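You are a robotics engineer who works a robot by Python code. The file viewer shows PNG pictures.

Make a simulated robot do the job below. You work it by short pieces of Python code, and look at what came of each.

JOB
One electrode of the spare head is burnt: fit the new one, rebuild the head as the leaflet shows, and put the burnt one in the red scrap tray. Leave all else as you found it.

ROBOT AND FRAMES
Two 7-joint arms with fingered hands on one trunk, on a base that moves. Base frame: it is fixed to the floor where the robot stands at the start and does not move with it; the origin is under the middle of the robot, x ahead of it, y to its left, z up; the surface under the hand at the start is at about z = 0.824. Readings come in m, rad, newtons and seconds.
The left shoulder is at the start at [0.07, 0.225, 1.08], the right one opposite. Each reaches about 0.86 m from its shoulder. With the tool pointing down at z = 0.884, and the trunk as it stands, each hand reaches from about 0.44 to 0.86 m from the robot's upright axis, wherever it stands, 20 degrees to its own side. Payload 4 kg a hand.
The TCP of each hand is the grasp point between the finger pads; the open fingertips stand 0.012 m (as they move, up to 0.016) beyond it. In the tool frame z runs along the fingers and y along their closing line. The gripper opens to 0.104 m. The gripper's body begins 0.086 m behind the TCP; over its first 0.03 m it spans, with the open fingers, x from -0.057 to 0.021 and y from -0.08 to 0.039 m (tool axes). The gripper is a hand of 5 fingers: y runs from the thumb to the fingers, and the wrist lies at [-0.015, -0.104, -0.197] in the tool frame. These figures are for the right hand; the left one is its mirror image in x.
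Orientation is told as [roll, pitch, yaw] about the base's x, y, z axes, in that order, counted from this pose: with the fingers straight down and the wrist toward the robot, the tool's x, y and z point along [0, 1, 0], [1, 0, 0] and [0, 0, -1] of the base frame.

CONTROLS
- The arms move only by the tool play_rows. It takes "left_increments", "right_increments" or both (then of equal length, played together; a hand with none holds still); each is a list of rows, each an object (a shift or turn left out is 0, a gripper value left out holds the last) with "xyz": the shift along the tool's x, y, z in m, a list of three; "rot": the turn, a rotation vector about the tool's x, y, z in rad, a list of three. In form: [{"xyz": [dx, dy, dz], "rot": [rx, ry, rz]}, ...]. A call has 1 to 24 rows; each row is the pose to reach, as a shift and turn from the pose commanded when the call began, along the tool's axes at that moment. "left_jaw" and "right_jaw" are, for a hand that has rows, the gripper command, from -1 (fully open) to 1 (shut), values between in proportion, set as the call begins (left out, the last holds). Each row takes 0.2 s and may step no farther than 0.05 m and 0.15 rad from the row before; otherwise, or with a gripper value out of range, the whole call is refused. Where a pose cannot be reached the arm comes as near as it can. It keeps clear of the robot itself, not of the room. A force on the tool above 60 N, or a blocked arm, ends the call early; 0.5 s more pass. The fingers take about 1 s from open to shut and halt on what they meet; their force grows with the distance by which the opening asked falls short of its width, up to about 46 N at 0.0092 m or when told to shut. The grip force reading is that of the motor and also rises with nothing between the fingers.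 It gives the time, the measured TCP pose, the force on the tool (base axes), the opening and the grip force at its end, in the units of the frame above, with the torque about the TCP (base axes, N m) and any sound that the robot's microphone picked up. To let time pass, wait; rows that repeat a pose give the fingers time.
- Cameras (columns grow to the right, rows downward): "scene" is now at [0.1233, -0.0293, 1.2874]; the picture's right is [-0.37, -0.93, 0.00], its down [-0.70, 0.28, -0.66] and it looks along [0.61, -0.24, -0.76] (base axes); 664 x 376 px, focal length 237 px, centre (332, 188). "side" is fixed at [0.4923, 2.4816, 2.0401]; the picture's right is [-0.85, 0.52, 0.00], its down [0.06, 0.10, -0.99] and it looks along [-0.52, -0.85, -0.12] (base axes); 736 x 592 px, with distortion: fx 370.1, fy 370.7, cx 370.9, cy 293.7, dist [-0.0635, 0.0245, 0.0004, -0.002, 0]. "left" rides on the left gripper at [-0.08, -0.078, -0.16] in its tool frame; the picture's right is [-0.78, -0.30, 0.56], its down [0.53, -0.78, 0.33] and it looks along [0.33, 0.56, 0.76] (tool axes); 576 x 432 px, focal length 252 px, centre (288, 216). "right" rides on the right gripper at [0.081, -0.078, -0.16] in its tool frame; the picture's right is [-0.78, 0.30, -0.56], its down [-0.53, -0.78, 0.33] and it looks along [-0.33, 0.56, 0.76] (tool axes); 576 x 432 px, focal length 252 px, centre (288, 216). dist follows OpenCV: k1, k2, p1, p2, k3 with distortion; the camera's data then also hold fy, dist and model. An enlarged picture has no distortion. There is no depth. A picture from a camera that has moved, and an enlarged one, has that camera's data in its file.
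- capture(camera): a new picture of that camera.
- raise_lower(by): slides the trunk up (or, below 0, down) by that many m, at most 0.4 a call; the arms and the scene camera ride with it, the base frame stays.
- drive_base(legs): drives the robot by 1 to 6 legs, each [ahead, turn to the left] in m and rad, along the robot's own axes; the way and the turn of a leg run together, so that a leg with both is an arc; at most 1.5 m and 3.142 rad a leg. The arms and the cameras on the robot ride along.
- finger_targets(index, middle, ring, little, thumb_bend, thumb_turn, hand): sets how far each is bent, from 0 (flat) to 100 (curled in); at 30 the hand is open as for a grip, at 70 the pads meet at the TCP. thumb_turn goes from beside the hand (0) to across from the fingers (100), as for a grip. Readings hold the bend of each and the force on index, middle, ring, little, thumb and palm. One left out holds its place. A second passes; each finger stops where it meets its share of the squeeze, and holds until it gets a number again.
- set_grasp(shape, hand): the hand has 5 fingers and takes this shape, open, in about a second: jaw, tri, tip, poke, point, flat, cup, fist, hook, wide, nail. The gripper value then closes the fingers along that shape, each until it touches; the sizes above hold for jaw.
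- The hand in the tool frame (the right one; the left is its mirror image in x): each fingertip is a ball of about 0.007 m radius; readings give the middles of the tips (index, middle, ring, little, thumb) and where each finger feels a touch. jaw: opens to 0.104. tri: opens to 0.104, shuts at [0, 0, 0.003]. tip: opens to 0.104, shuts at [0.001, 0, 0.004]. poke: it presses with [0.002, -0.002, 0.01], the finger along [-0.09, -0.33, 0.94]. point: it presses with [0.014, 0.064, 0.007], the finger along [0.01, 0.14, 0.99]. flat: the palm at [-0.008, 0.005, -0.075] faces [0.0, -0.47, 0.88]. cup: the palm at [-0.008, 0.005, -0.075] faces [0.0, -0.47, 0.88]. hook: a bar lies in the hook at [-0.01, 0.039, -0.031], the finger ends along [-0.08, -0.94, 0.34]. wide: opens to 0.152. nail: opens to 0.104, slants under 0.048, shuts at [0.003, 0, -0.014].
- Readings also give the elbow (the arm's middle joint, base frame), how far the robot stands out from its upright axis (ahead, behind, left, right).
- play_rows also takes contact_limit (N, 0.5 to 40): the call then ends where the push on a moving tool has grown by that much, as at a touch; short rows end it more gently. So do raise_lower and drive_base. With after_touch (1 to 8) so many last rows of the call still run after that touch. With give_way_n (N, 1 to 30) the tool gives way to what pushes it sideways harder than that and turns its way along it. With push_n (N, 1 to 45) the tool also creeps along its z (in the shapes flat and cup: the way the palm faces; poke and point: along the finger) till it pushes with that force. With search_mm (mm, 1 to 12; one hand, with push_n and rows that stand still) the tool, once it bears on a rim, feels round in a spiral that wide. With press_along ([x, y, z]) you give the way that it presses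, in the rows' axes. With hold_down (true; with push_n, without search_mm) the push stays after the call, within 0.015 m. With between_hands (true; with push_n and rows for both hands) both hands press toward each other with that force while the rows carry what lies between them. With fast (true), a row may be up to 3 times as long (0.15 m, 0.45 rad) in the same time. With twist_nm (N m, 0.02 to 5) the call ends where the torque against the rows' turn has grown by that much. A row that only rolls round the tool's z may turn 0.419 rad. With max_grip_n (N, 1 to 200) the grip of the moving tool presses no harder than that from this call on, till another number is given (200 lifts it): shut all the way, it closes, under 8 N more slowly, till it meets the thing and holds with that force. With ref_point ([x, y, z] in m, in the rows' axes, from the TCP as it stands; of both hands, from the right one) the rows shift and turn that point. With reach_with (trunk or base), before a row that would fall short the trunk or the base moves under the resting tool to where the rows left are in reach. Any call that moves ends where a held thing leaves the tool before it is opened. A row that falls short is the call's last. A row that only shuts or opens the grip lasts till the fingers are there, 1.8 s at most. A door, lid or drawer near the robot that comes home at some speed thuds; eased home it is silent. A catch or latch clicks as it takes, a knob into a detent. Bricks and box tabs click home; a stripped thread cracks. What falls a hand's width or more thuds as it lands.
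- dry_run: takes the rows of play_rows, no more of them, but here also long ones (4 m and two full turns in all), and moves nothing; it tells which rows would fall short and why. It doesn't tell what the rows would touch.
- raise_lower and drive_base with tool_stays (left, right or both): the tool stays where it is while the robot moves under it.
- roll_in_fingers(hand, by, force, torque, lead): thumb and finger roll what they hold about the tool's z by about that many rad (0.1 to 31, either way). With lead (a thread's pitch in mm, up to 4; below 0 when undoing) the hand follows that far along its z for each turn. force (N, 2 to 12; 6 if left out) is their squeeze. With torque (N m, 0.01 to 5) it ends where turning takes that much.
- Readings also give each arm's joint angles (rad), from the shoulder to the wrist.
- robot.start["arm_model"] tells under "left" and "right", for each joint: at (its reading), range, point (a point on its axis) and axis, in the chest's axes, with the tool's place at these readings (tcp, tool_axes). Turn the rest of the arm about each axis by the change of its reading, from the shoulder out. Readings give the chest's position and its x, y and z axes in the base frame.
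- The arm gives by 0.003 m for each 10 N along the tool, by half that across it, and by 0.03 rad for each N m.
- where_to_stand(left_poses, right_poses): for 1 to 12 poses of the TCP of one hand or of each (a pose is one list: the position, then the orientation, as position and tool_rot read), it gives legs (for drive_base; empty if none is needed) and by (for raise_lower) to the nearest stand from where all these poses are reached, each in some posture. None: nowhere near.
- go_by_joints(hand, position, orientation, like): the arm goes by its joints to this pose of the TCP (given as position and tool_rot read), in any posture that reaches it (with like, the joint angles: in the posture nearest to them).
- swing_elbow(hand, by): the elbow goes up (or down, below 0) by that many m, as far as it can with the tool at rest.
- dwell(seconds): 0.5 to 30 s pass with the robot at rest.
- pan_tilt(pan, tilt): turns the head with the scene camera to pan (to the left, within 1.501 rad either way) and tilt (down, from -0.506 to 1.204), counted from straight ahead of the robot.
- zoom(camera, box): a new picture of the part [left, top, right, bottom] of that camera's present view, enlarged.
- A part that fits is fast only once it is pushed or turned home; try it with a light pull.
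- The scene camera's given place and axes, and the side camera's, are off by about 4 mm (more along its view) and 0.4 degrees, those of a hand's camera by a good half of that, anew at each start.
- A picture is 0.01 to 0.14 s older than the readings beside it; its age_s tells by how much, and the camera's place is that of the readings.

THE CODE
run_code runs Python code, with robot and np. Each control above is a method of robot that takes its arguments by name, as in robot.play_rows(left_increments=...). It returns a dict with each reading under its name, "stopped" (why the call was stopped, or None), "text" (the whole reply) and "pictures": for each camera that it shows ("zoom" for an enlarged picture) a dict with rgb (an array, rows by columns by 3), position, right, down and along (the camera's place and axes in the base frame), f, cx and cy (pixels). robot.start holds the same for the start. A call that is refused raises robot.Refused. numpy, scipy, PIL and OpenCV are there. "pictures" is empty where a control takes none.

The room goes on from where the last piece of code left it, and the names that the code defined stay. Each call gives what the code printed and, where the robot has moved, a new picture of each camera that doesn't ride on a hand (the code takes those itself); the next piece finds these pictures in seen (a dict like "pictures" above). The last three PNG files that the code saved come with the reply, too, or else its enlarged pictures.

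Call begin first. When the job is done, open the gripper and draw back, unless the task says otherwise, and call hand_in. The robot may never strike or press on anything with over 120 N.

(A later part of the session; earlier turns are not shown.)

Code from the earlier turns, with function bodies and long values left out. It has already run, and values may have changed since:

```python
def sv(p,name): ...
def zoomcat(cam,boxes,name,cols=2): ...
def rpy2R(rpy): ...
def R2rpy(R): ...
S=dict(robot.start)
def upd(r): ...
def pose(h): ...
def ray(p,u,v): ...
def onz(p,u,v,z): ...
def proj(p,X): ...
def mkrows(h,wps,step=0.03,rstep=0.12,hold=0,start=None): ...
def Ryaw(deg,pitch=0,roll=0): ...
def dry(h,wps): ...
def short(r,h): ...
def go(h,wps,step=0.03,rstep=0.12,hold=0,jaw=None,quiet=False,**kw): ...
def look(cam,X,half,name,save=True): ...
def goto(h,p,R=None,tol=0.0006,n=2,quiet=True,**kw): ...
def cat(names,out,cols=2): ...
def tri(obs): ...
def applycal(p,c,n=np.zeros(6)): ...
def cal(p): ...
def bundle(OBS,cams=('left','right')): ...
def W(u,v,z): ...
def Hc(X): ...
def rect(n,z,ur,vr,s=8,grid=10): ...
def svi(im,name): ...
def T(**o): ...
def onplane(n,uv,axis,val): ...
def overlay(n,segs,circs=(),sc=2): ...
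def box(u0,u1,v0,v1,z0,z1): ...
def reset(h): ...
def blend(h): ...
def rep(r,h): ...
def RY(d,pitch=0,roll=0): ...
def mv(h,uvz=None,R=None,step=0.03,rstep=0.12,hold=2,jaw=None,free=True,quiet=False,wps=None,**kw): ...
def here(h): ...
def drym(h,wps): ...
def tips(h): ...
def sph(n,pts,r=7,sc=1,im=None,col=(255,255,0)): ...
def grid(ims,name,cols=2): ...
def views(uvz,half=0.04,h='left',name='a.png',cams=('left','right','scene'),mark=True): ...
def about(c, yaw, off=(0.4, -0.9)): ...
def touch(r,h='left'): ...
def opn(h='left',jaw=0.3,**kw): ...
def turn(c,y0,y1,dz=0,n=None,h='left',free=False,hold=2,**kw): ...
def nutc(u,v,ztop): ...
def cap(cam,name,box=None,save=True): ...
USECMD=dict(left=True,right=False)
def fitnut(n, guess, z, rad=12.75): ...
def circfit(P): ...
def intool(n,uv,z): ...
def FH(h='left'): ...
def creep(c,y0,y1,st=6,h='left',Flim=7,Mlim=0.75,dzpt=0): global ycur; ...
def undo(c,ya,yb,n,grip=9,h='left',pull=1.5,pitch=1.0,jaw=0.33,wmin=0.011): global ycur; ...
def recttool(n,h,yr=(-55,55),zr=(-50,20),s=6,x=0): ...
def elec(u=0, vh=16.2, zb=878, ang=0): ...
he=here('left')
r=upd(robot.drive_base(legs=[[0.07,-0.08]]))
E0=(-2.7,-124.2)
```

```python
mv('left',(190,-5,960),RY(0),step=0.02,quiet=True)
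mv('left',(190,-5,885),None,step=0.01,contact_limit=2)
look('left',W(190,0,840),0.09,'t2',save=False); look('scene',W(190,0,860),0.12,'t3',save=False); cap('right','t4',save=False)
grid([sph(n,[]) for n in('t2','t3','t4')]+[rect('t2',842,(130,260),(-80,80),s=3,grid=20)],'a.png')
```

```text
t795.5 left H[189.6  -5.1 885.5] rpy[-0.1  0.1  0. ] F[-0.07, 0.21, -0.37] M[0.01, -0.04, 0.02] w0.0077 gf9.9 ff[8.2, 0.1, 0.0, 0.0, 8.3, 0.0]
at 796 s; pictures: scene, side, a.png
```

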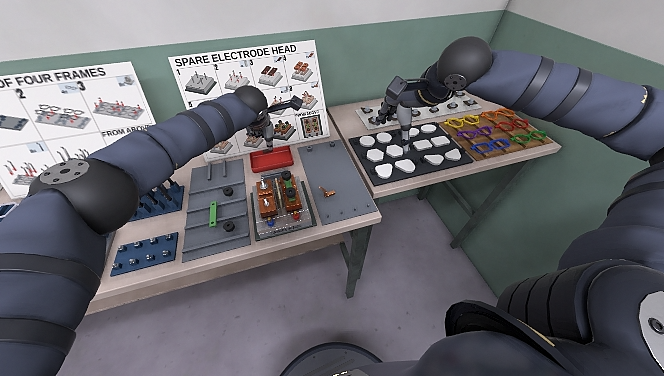

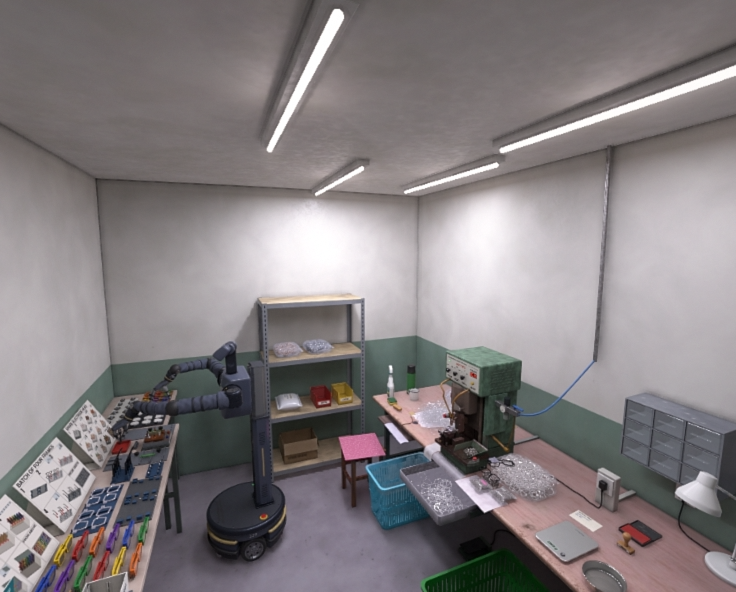

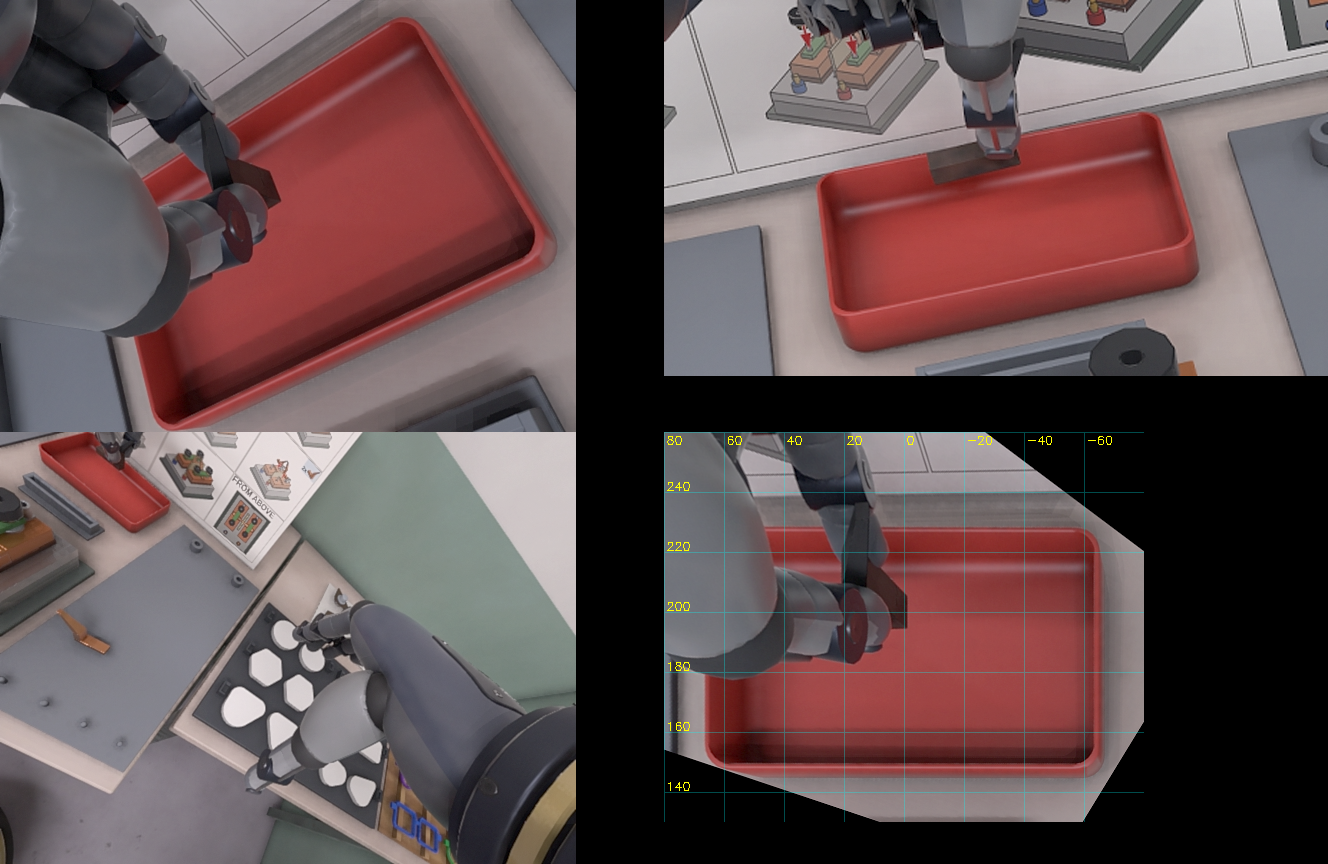

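```python
r=mv('left',(188,-5,856),None,step=0.004,contact_limit=2)
if not r['stopped']: r=mv('left',(188,-5,842),None,step=0.001,contact_limit=1.2,free=False)
r=mv('left',None,None,hold=4,free=False); print(touch(r))
look('scene',W(190,0,840),0.08,'t3',save=False)
h0=here('left')
if h0[2]<851:
    mv('left',None,None,jaw=0.78,hold=3,free=False,quiet=True)
    mv('left',None,None,jaw=0.62,hold=3,free=False,quiet=True)
    r=mv('left',h0+[0,0,45],None,step=0.005,contact_limit=2)
    look('left',W(190,0,840),0.07,'t2',save=False)
    mv('left',(150,20,980),None)
    look('scene',W(190,0,840),0.08,'t4',save=False)
grid([sph(n,[]) for n in('t3','t2','t4')],'a.png')
```

```text
t797.8 left H[187.8  -5.1 855.3] rpy[-0.1  0.1  0. ] F[0.47, 0.26, -0.46] M[-0.01, 0.01, -0.01] w0.0077 gf10.1 ff[8.2, 0.0, 0.0, 0.0, 8.3, 0.0]  
t800.5 left H[187.8  -5.8 847.7] rpy[-0.1  0.1  0. ] F[0.1, 0.1, 0.5] M[-0.02, 0.02, 0.0] w0.008 gf9.6 ff[8.9, 0.0, 0.0, 0.0, 9.0, 0.0] stopped in row 11 (left hand): the force on the tool changed by as much as was asked; the commanded pose now lies on the row's line, as far along as the tool got ["stopped in row 11 (left hand): the force on the tool changed by as much as was asked; the commanded pose now lies on the row's line, as far along as the tool got"]
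t801.6 left H[187.9  -5.7 847.8] rpy[-0.1  0.1  0. ] F[-0.21, -0.11, 0.72] M[0.0, -0.02, 0.0] w0.0078 gf9.9 ff[8.6, 0.0, 0.0, 0.2, 8.9, 0.1]  
['left_touch: [[-0.0007, 0.0061, 0.003], -, -, -, [-0.001, -0.0036, 0.0028]]']
t806.7 left H[189.1  -4.7 893.5] rpy[-0.1  0.1  0. ] F[0.31, 0.0, -0.54] M[-0.01, 0.02, 0.05] w0.0196 gf0.1 ff[0.1, 0.0, 0.0, 0.1, 0.0, 0.1]  
t808.3 left H[149.1  21.1 980.7] rpy[-0.1  0.1  0. ] F[-0.23, -0.15, 0.18] M[-0.01, 0.01, 0.0] w0.0196 gf0.1 ff[0.0, 0.1, 0.0, 0.1, 0.0, 0.0]
at 808 s; pictures: scene, side, a.png
```

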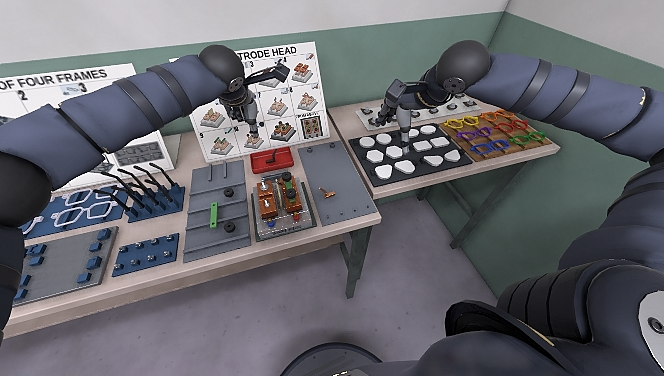

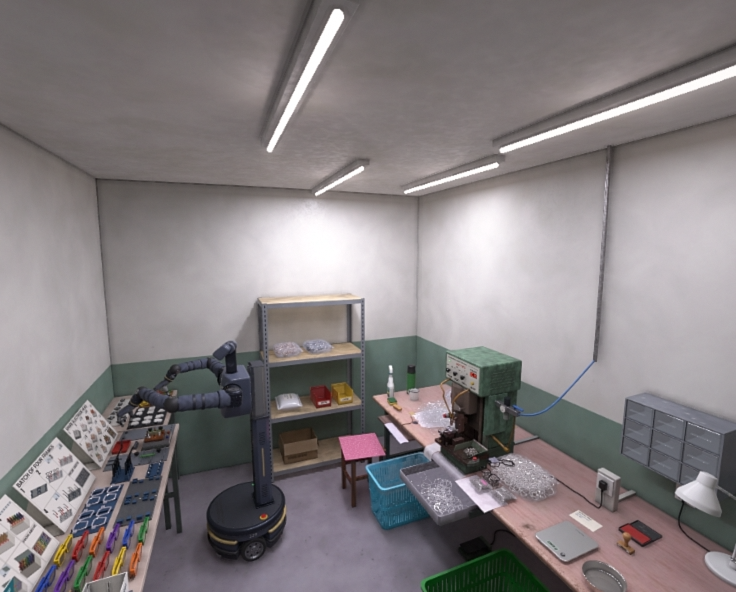

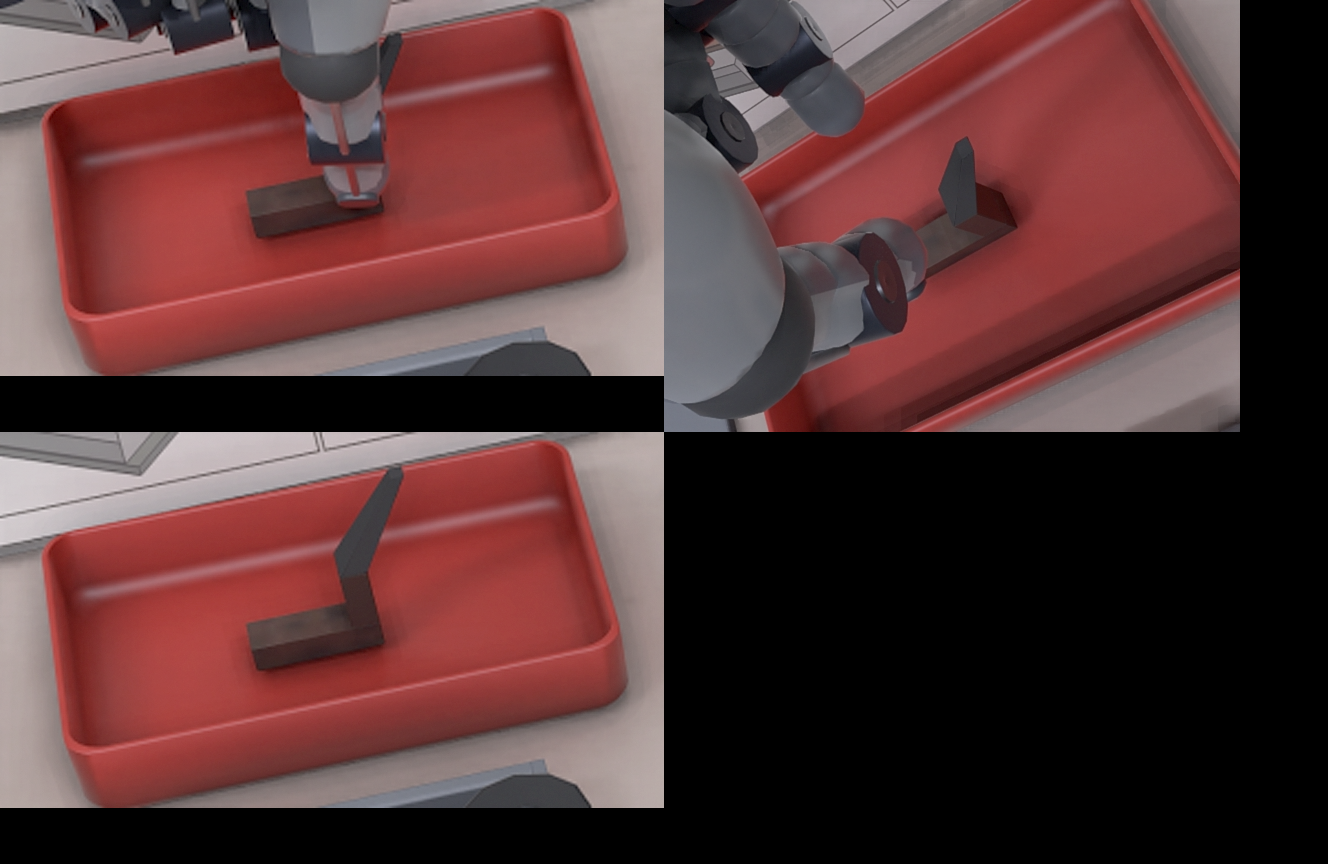

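```python
mv('left',(0,200,1030),RY(-20),quiet=True)
r=upd(robot.set_grasp(shape='tip',hand='right'))
mv('right',(*E0,950),RY(6.9),jaw=0.6); print(np.array(S['right_fingertips'])[[0,4]].tolist(),S['right_joint angles'])
for P in[(0,-160),(60,-150),(-20,-170)]:
  for y in(60,70,-150,-180):
    print('R',P,y,drym('right',[((*E0,847),None),((*P,870),None)]+[((*P,870),RY(7+(y-7)*k/3)) for k in(1,2,3)]+[((*P,847),None)])[:150])
  for y in(0,-110,-120,-130):
    print('L',P,y,drym('left',[((*P,980),RY(-60)),((*P,900),RY(y)),((*P,847),None)])[:150])
```

```text
t813.6 right H[ 4.000e-01 -1.251e+02  9.498e+02] rpy[ 0.  -0.1  7. ] F[-0.22, 0.09, -0.35] M[-0.05, -0.02, 0.0] w0.0195 gf0.0 ff[0.0, 0.0, 0.0, 0.0, 0.1, 0.1]  
[[-0.0002, 0.0174, 0.0035], [0.0001, -0.0177, 0.0028]] [1.59, 0.901, -1.613, 2.135, -2.19, 1.325, -1.859]
R (0, -160) 60 right hand would fall short: row 9, 10 (row 9: joint 7 at its end (1 is at the shoulder); short by 0.0 m and 0.14 rad; another posture of the arm reac
R (0, -160) 70 right hand would fall short: row 8, 9, 10 (row 8: joint 7 at its end (1 is at the shoulder); short by 0.002 m and 0.122 rad; another posture of the ar
R (0, -160) -150 every row is in reach
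R (0, -160) -180 right hand would fall short: row 15, 16 (row 15: joint 7 at its end (1 is at the shoulder); short by 0.0 m and 2.251 rad; another posture of the arm r
L (0, -160) 0 left hand would fall short: row 5, 6, 7, 8, 9 (row 5: the arm would meet the other arm; short by 0.007 m and 0.087 rad; the last pose is in reach with
L (0, -160) -110 left hand would fall short: row 8 (row 8: the arm would meet the other arm; short by 0.051 m and 0.0 rad; the last pose is in reach with the trunk mov
L (0, -160) -120 left hand would fall short: row 9 (row 9: the arm would meet the other arm; short by 0.046 m and 0.0 rad; the last pose is in reach with the trunk mov
L (0, -160) -130 left hand would fall short: row 9, 10 (row 9: the arm would meet the robot's body; short by 0.007 m and 0.105 rad; no clear posture reaches the last p
R (60, -150) 60 right hand would fall short: row 8, 9, 10 (row 8: joint 7 at its end (1 is at the shoulder); short by 0.001 m and 0.087 rad; another posture of the ar
R (60, -150) 70 right hand would fall short: row 8, 9, 10 (row 8: joint 7 at its end (1 is at the shoulder); short by 0.0 m and 0.227 rad; another posture of the arm 
R (60, -150) -150 every row is in reach
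R (60, -150) -180 right hand would fall short: row 15, 16 (row 15: joint 7 at its end (1 is at the shoulder); short by 0.0 m and 2.339 rad; another posture of the arm r
L (60, -150) 0 left hand would fall short: row 7, 8, 9 (row 7: the arm would meet the other arm; short by 0.017 m and 0.244 rad; the last pose is in reach with the t
L (60, -150) -110 left hand would fall short: row 7, 8 (row 7: the arm would meet the robot's body; short by 0.015 m and 0.175 rad; no clear posture reaches the last po
L (60, -150) -120 left hand would fall short: row 7, 8, 9 (row 7: the arm would meet the robot's body; short by 0.006 m and 0.087 rad; no clear posture reaches the last
L (60, -150) -130 left hand would fall short: row 8, 9, 10 (row 8: the arm would meet the robot's body; short by 0.018 m and 0.262 rad; no clear posture reaches the las
R (-20, -170) 60 right hand would fall short: row 9, 10 (row 9: joint 7 at its end (1 is at the shoulder); short by 0.001 m and 0.14 rad; another posture of the arm re
R (-20, -170) 70 right hand would fall short: row 8, 9, 10 (row 8: joint 7 at its end (1 is at the shoulder); short by 0.0 m and 0.122 rad; another posture of the arm 
R (-20, -170) -150 every row is in reach
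R (-20, -170) -180 right hand would fall short: row 15, 16 (row 15: joint 3, 7 at its end (1 is at the shoulder); short by 0.001 m and 2.234 rad; another posture of the 
L (-20, -170) 0 left hand would fall short: row 4, 5, 6, 7, 8, 9 (row 4: the arm would meet the other arm; short by 0.017 m and 0.035 rad; another posture of the arm 
L (-20, -170) -110 left hand would fall short: row 4, 7, 8 (row 4: the arm would meet the other arm; short by 0.017 m and 0.035 rad; the last pose is in reach with the t
L (-20, -170) -120 left hand would fall short: row 4, 8, 9 (row 4: the arm would meet the other arm; short by 0.017 m and 0.035 rad; the last pose is in reach with the t
L (-20, -170) -130 left hand would fall short: row 4, 5, 9, 10 (row 4: the arm would meet the other arm; short by 0.017 m and 0.035 rad; no clear posture reaches the las
at 814 s; pictures: scene, side
```

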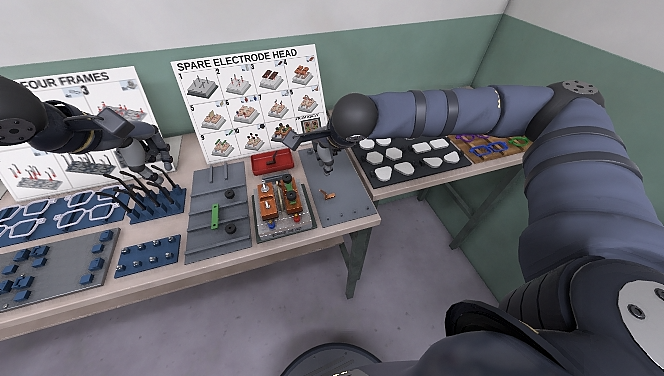

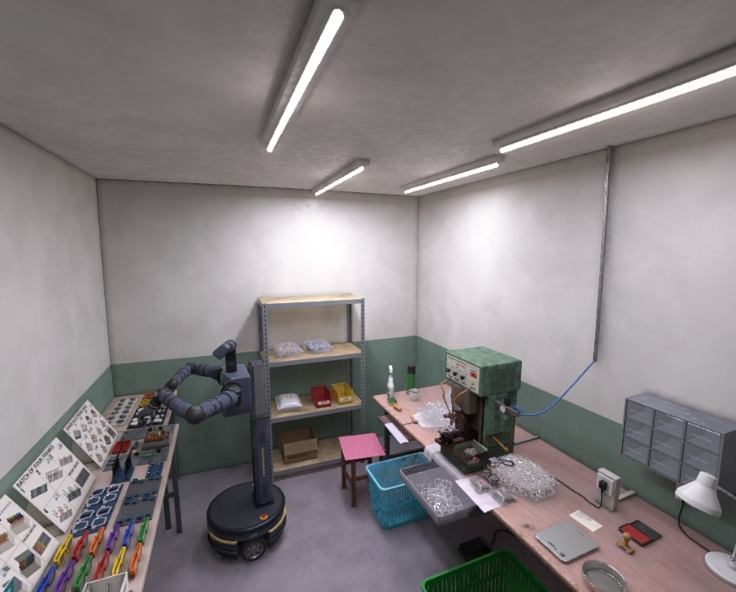

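```python
look('right',W(-2,-130,840),0.04,'ne0',save=False)
mv('right',(0,-380,1030),RY(0),quiet=True)
for P in[(0,-135),(40,-135),(70,-135),(90,-125)]:
  for y in(20,30,40,-125):
    print('L',P,y,drym('left',[((*P,980),RY(-40)),((*P,900),RY(y)),((*P,847),None)])[:110])
  for y in(-150,-160):
    print('R',P,y,drym('right',[((*E0,950),RY(7)),((*E0,847),None),((*P,870),None)]+[((*P,870),RY(7+(y-7)*k/3)) for k in(1,2,3)]+[((*P,847),None)])[:110])
```

```text
L (0, -135) 20 every row is in reach
L (0, -135) 30 every row is in reach
L (0, -135) 40 left hand would fall short: row 9, 10 (row 9: the arm would meet the robot's body; short by 0.004 m and 0.07 r
L (0, -135) -125 every row is in reach
R (0, -135) -150 every row is in reach
R (0, -135) -160 every row is in reach
L (40, -135) 20 every row is in reach
L (40, -135) 30 left hand would fall short: row 10 (row 10: the arm would meet the robot's body; short by 0.051 m and 0.0 rad;
L (40, -135) 40 left hand would fall short: row 9, 10 (row 9: the arm would meet the robot's body; short by 0.01 m and 0.175 r
L (40, -135) -125 left hand would fall short: row 9, 10 (row 9: the arm is stretched; short by 0.01 m and 0.192 rad; no clear po
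R (40, -135) -150 every row is in reach
R (40, -135) -160 every row is in reach
L (70, -135) 20 every row is in reach
L (70, -135) 30 left hand would fall short: row 9, 10 (row 9: the arm would meet the robot's body; short by 0.008 m and 0.122 
L (70, -135) 40 left hand would fall short: row 9, 10 (row 9: the arm would meet the robot's body; short by 0.016 m and 0.279 
L (70, -135) -125 left hand would fall short: row 8, 9, 10 (row 8: the arm would meet the robot's body; short by 0.007 m and 0.1
R (70, -135) -150 every row is in reach
R (70, -135) -160 every row is in reach
L (90, -125) 20 left hand would fall short: row 9 (row 9: the arm would meet the robot's body; short by 0.006 m and 0.0 rad; t
L (90, -125) 30 left hand would fall short: row 9, 10 (row 9: the arm would meet the robot's body; short by 0.008 m and 0.122 
L (90, -125) 40 left hand would fall short: row 9, 10 (row 9: the arm would meet the robot's body; short by 0.017 m and 0.297 
L (90, -125) -125 left hand would fall short: row 8, 9, 10 (row 8: the arm would meet the robot's body; short by 0.014 m and 0.2
R (90, -125) -150 right hand would fall short: row 19 (row 19: joint 6 at its end (1 is at the shoulder); short by 0.008 m and 0
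R (90, -125) -160 right hand would fall short: row 18, 19 (row 18: joint 3, 6 at its end (1 is at the shoulder); short by 0.001
at 816 s; pictures: scene, side, 935_zoom.png
```

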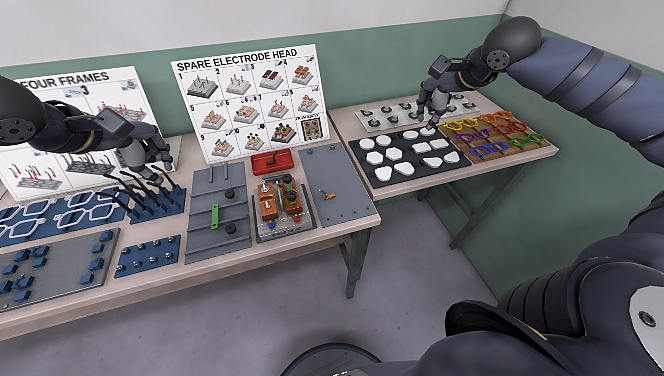

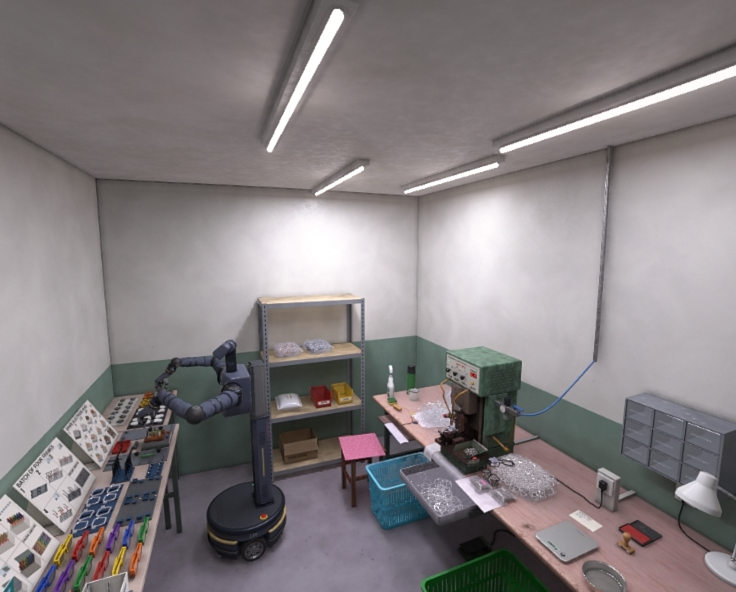

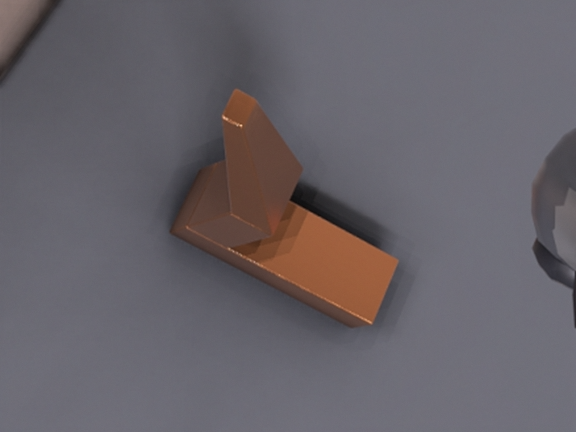

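```python
USECMD['right']=True
mv('right',(*E0,960),RY(6.9),quiet=True)
mv('right',(*E0,890),None,step=0.015)
look('right',W(-2,-128,845),0.04,'a1',save=False)
print(here('right'))
im1=overlay('a1',elec(-3.1,-121,823.3,186.9),(),1)
r=mv('right',(*E0,872),None,step=0.004,contact_limit=1.5)
look('right',W(-2,-128,845),0.04,'a2',save=False);look('scene',W(-2,-128,850),0.05,'a3',save=False)
grid([im1,overlay('a2',elec(-3.1,-121,823.3,186.9),(),1),sph('a3',[])],'a.png')
```

```text
t819.8 right H[  -1.7 -123.2  887.9] rpy[ 0.  -0.1  6.9] F[0.38, 0.39, -0.18] M[0.01, 0.04, 0.01] w0.0196 gf0.0 ff[0.0, 0.1, 0.0, 0.0, 0.0, 0.0]  
[  -2.5 -124.   889.6]
t821.4 right H[  -1.8 -124.   872.2] rpy[-0.  -0.2  6.8] F[-0.25, -0.11, -0.16] M[-0.02, 0.01, 0.03] w0.0196 gf0.1 ff[0.0, 0.1, 0.0, 0.0, 0.0, 0.0]
at 821 s; pictures: scene, side, a.png
```

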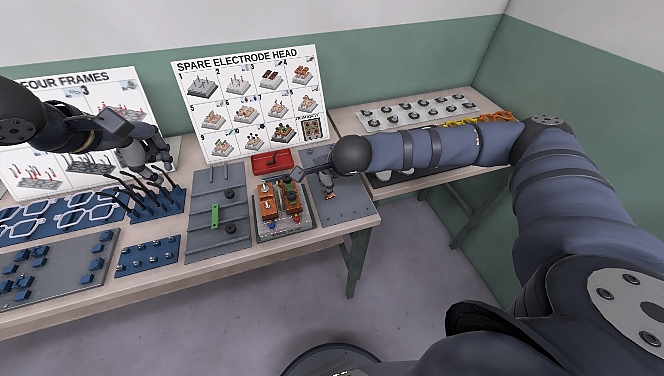

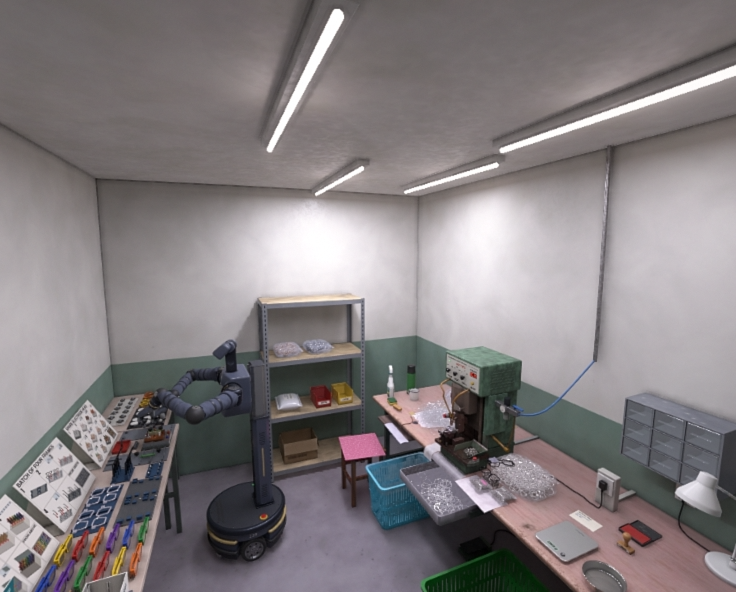

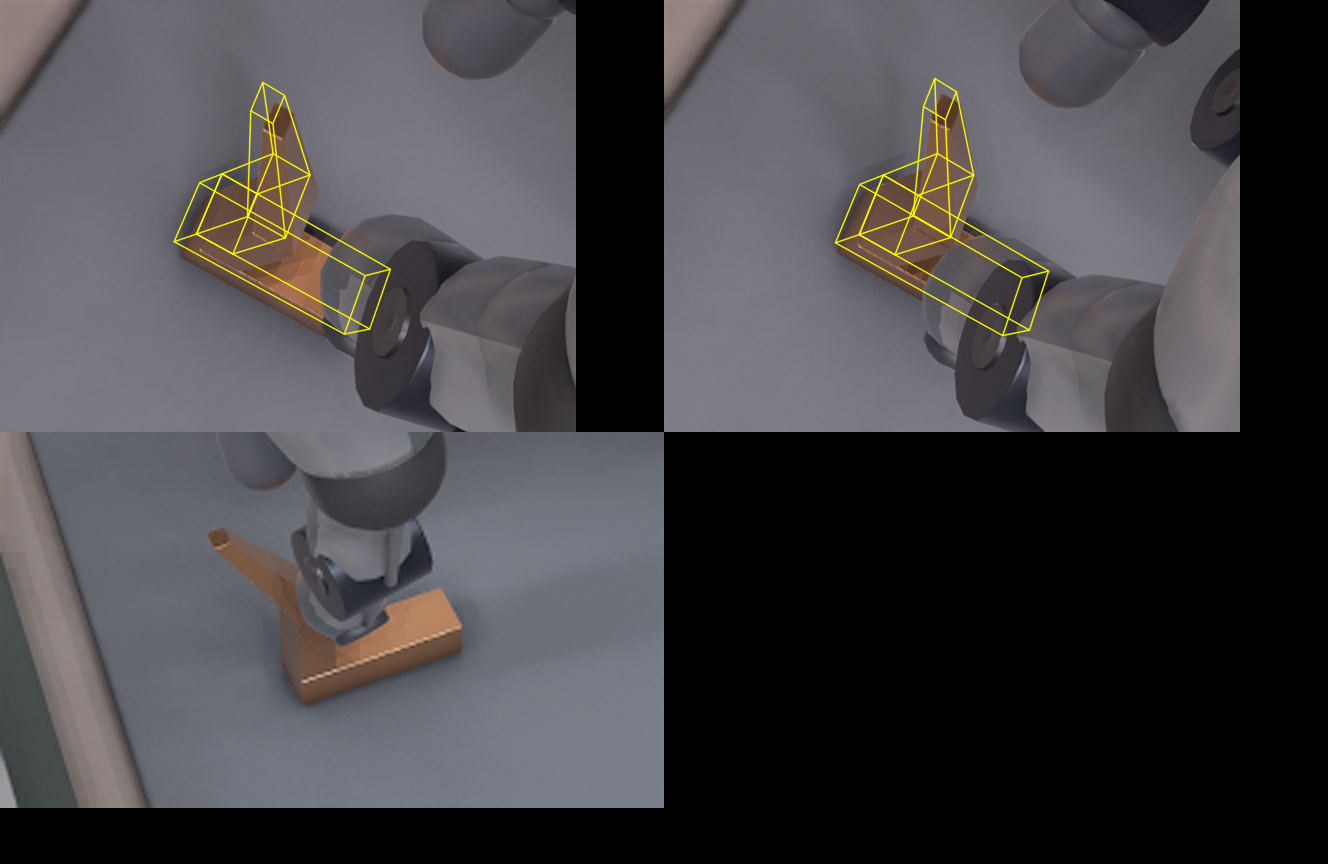

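```python
E0=(-3.8,-124.2)
r=mv('right',(*E0,847.5),None,step=0.002,contact_limit=1.5)
look('right',W(-3,-128,843),0.035,'a1',save=False);look('scene',W(-3,-128,843),0.05,'a2',save=False)
grid([sph('a1',tips('right')[[0,4]]),sph('a2',[])],'a.png')
```

```text
t824.6 right H[  -3.1 -122.5  847.8] rpy[-0.  -0.2  6.8] F[-0.17, -0.25, -0.12] M[-0.02, 0.02, -0.02] w0.0196 gf0.1 ff[0.0, 0.1, 0.1, 0.2, 0.1, 0.1]
at 825 s; pictures: scene, side, a.png
```

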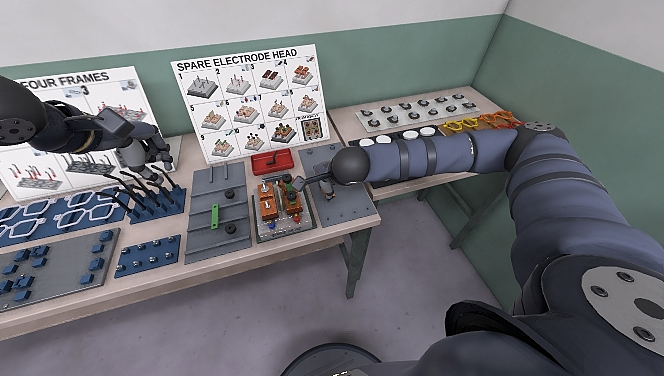

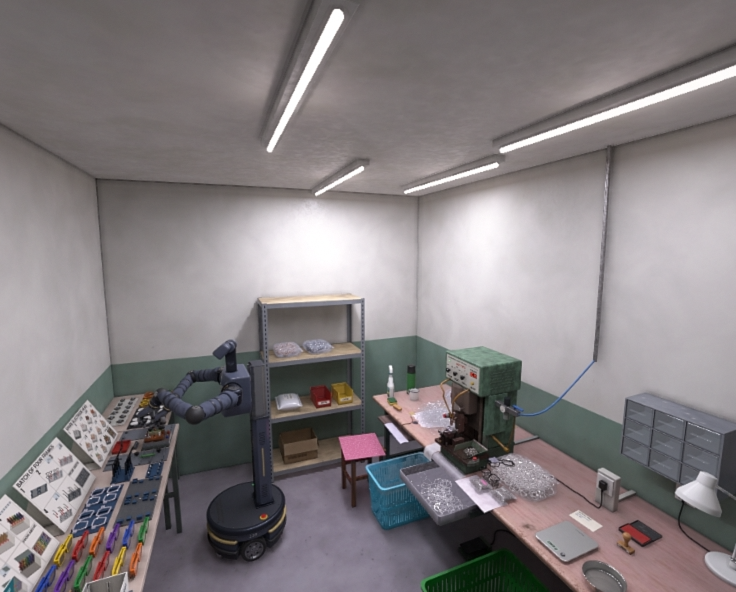

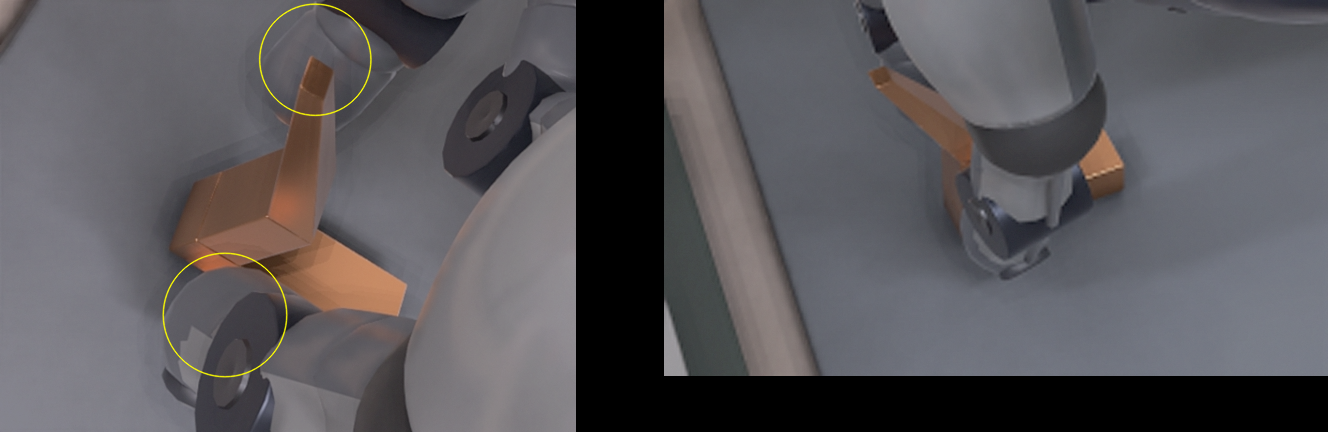

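```python
print(intool('a1',(268,217),0.9).round(1),intool('a1',(311,243),0.9).round(1))
print('left ref', intool('seat_open',(307,209),0.6).round(1), intool('seat_open',(270,230),0.6).round(1))
r=mv('right',None,None,jaw=1,max_grip_n=10,hold=6,free=False); print(touch(r,'right'))
h0=here('right')
r=mv('right',h0+[0,0,12],None,step=0.003); print(touch(r,'right'))
look('right',W(-3,-128,855),0.035,'a1',save=False);look('scene',W(-3,-128,850),0.05,'a2',save=False)
grid([sph('a1',[]),sph('a2',[]),sph('seat_open',[])],'a.png')
```

```text
[ 1.2 -4.7  0.9] [-5.3 -4.7  0.9]
left ref [-1.1 -3.   0.6] [ 5.3 -2.9  0.6]
t827.0 right H[  -3.3 -122.4  847.8] rpy[-0.  -0.2  6.8] F[0.11, -0.14, 0.17] M[0.01, 0.02, 0.02] w0.0062 gf9.5 ff[9.1, 0.1, 0.0, 0.0, 8.9, 0.0]  
['right_touch: [[0.001, 0.0038, 0.004], -, -, -, [0.0012, -0.0057, 0.0031]]']
t828.3 right H[  -3.4 -123.5  859.6] rpy[ 0.  -0.2  6.9] F[-0.15, 0.05, -0.42] M[0.0, 0.0, 0.01] w0.0062 gf10.0 ff[8.9, 0.0, 0.1, 0.0, 9.0, 0.1]  
['right_touch: [[0.0011, 0.0043, 0.0036], -, -, -, [0.001, -0.006, 0.0034]]']
at 828 s; pictures: scene, side, a.png
```

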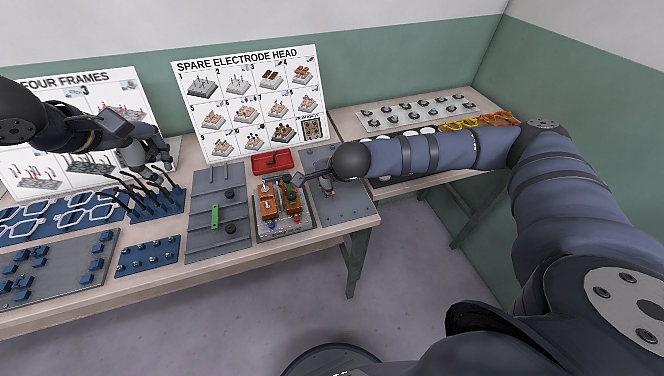

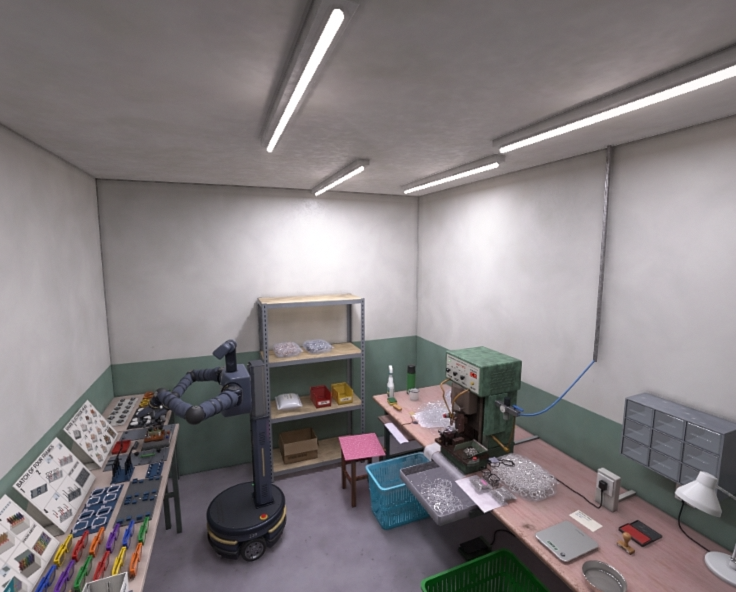

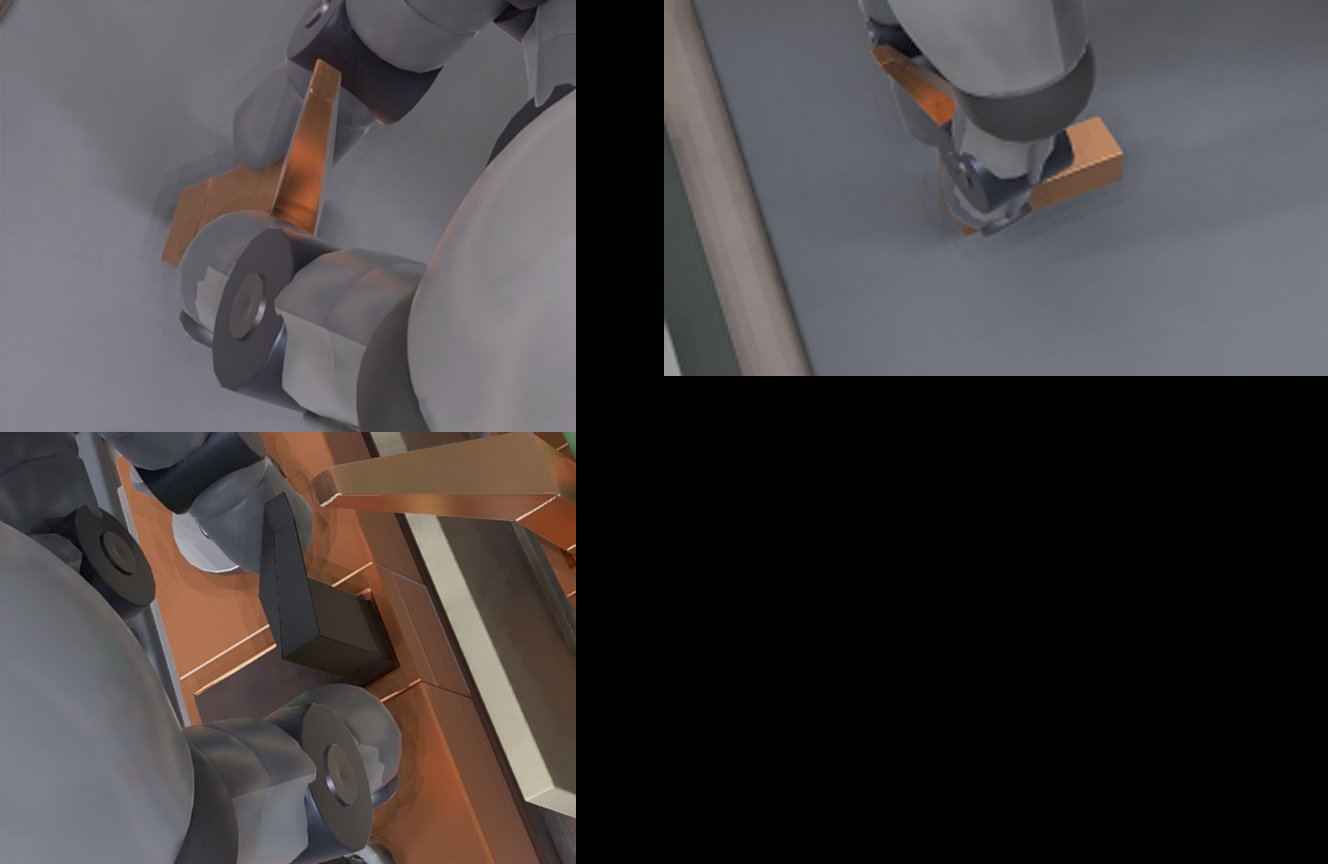

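```python
P=(5,-145)
d=drym('right',[((*P,880),None),((*P,880),RY(-50)),((*P,880),RY(-105)),((*P,880),RY(-158)),((*P,846),None)]); print(d)
if d.startswith('every'):
    mv('right',(*P,880),None,step=0.01,quiet=True)
    mv('right',(*P,880),RY(-75),rstep=0.1)
    mv('right',(*P,880),RY(-158),rstep=0.1)
    print(S['right_joint angles'])
    r=mv('right',(*P,854),None,step=0.005,contact_limit=2)
    look('right',W(*P,848),0.04,'a1',save=False);look('scene',W(*P,845),0.05,'a2',save=False)
    grid([sph('a1',[]),sph('a2',[])],'a.png')
```

```text
every row is in reach
t833.3 right H[   4.8 -145.1  879.2] rpy[ -0.2   0.  -75. ] F[0.29, 0.18, -0.09] M[0.01, -0.01, -0.01] w0.0062 gf10.2 ff[8.9, 0.0, 0.0, 0.0, 8.9, 0.1]  
t836.9 right H[   5.6 -143.9  880.1] rpy[ 1.000e-01 -1.000e-01 -1.583e+02] F[-0.07, 0.31, -0.64] M[-0.01, -0.01, -0.01] w0.0076 gf9.8 ff[8.9, 0.1, 0.0, 0.0, 8.9, 0.0]  
[1.489, 0.414, -1.662, 1.166, -1.292, 2.005, 0.508]
t838.6 right H[   2.9 -144.2  853.3] rpy[ 1.000e-01 -1.000e-01 -1.582e+02] F[0.0, 0.07, -0.25] M[-0.01, -0.01, -0.01] w0.0081 gf9.5 ff[9.0, 0.1, 0.0, 0.0, 8.9, 0.1]
at 839 s; pictures: scene, side, a.png
```

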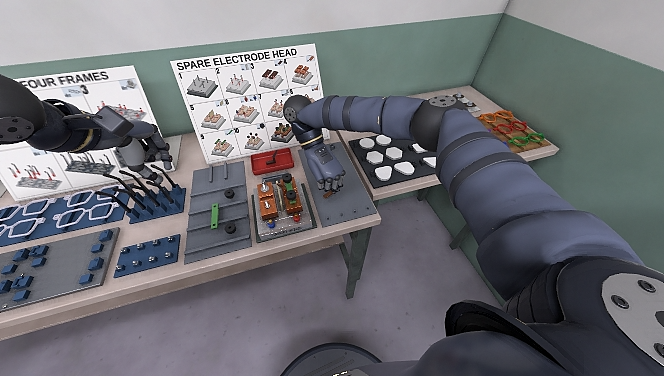

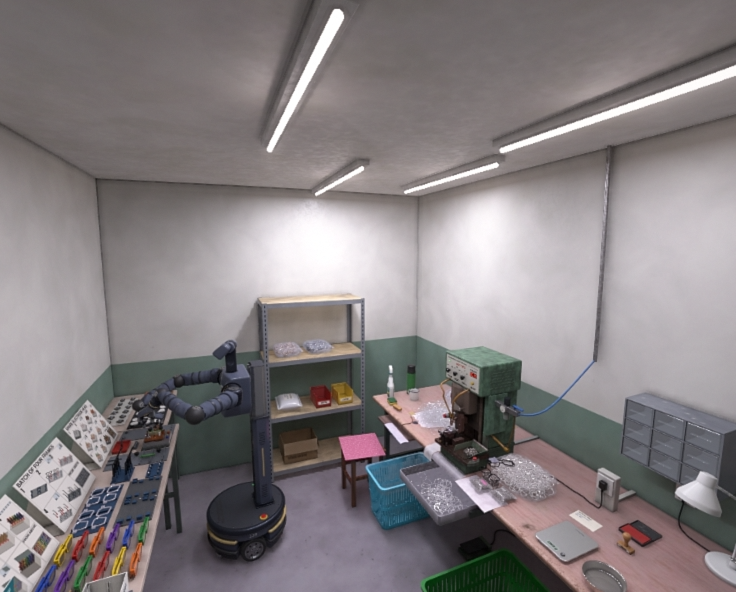

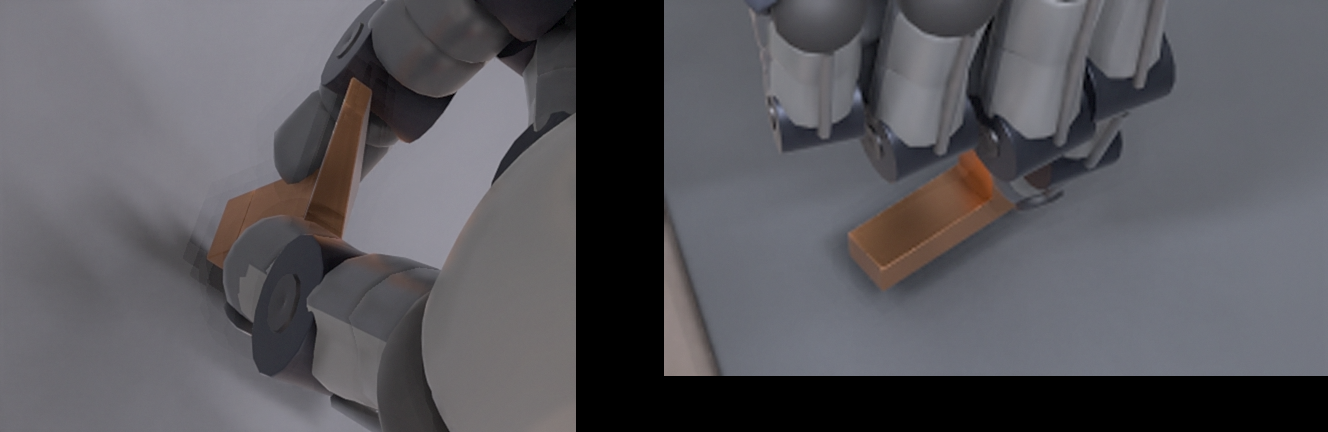

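```python
r=mv('right',(*P,843),None,step=0.0008,contact_limit=1.0,free=False)
r=mv('right',None,None,hold=4,free=False); print(touch(r,'right'))
h0=here('right')
mv('right',None,None,jaw=0.78,hold=3,free=False,quiet=True)
mv('right',None,None,jaw=0.58,hold=3,free=False,quiet=True)
look('scene',W(*P,845),0.05,'a1',save=False)
r=mv('right',h0+[0,0,50],None,step=0.005,contact_limit=2)
look('right',W(P[0]-3,P[1]+6,840),0.04,'e_r1',save=False)
mv('right',(P[0],P[1]-30,930),RY(-80),rstep=0.12,quiet=True)
mv('right',(P[0],P[1]-100,960),RY(0),rstep=0.12)
look('right',W(P[0]-3,P[1]+6,840),0.04,'e_r2',save=False);look('scene',W(*P,845),0.05,'a2',save=False)
grid([sph(n,[]) for n in('e_r1','e_r2','a1','a2')],'a.png')
```

```text
t841.5 right H[   5.1 -146.1  846.2] rpy[ 1.000e-01 -1.000e-01 -1.582e+02] F[-0.8, -0.3, 0.3] M[0.03, -0.01, -0.02] w0.0076 gf10.0 ff[9.0, 0.1, 0.0, 0.0, 9.0, 0.0] stopped in row 12 (right hand): the force on the tool changed by as much as was asked; the commanded pose now lies on the row's line, as far along as the tool got ["stopped in row 12 (right hand): the force on the tool changed by as much as was asked; the commanded pose now lies on the row's line, as far along as the tool got"]
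t842.5 right H[   5.1 -146.1  846.1] rpy[ 1.000e-01 -1.000e-01 -1.582e+02] F[-0.03, 0.01, 0.99] M[0.0, -0.02, 0.01] w0.0076 gf9.9 ff[8.9, 0.0, 0.0, 0.1, 9.0, 0.1]  
['right_touch: [[0.0008, 0.0051, 0.0036], -, -, -, [-0.0006, -0.0056, 0.0025]]']
t848.0 right H[   2.7 -144.2  896.4] rpy[ 1.000e-01 -1.000e-01 -1.582e+02] F[0.0, 0.23, 0.58] M[-0.03, -0.01, 0.0] w0.0211 gf0.1 ff[0.1, 0.0, 0.0, 0.0, 0.0, 0.1]  
t853.9 right H[   6.9 -244.5  960.1] rpy[-0.2 -0.2  0.2] F[-0.13, 0.35, 0.11] M[-0.01, 0.02, -0.03] w0.0211 gf0.0 ff[0.1, 0.0, 0.0, 0.2, 0.0, 0.0]
at 854 s; pictures: scene, side, a.png
```

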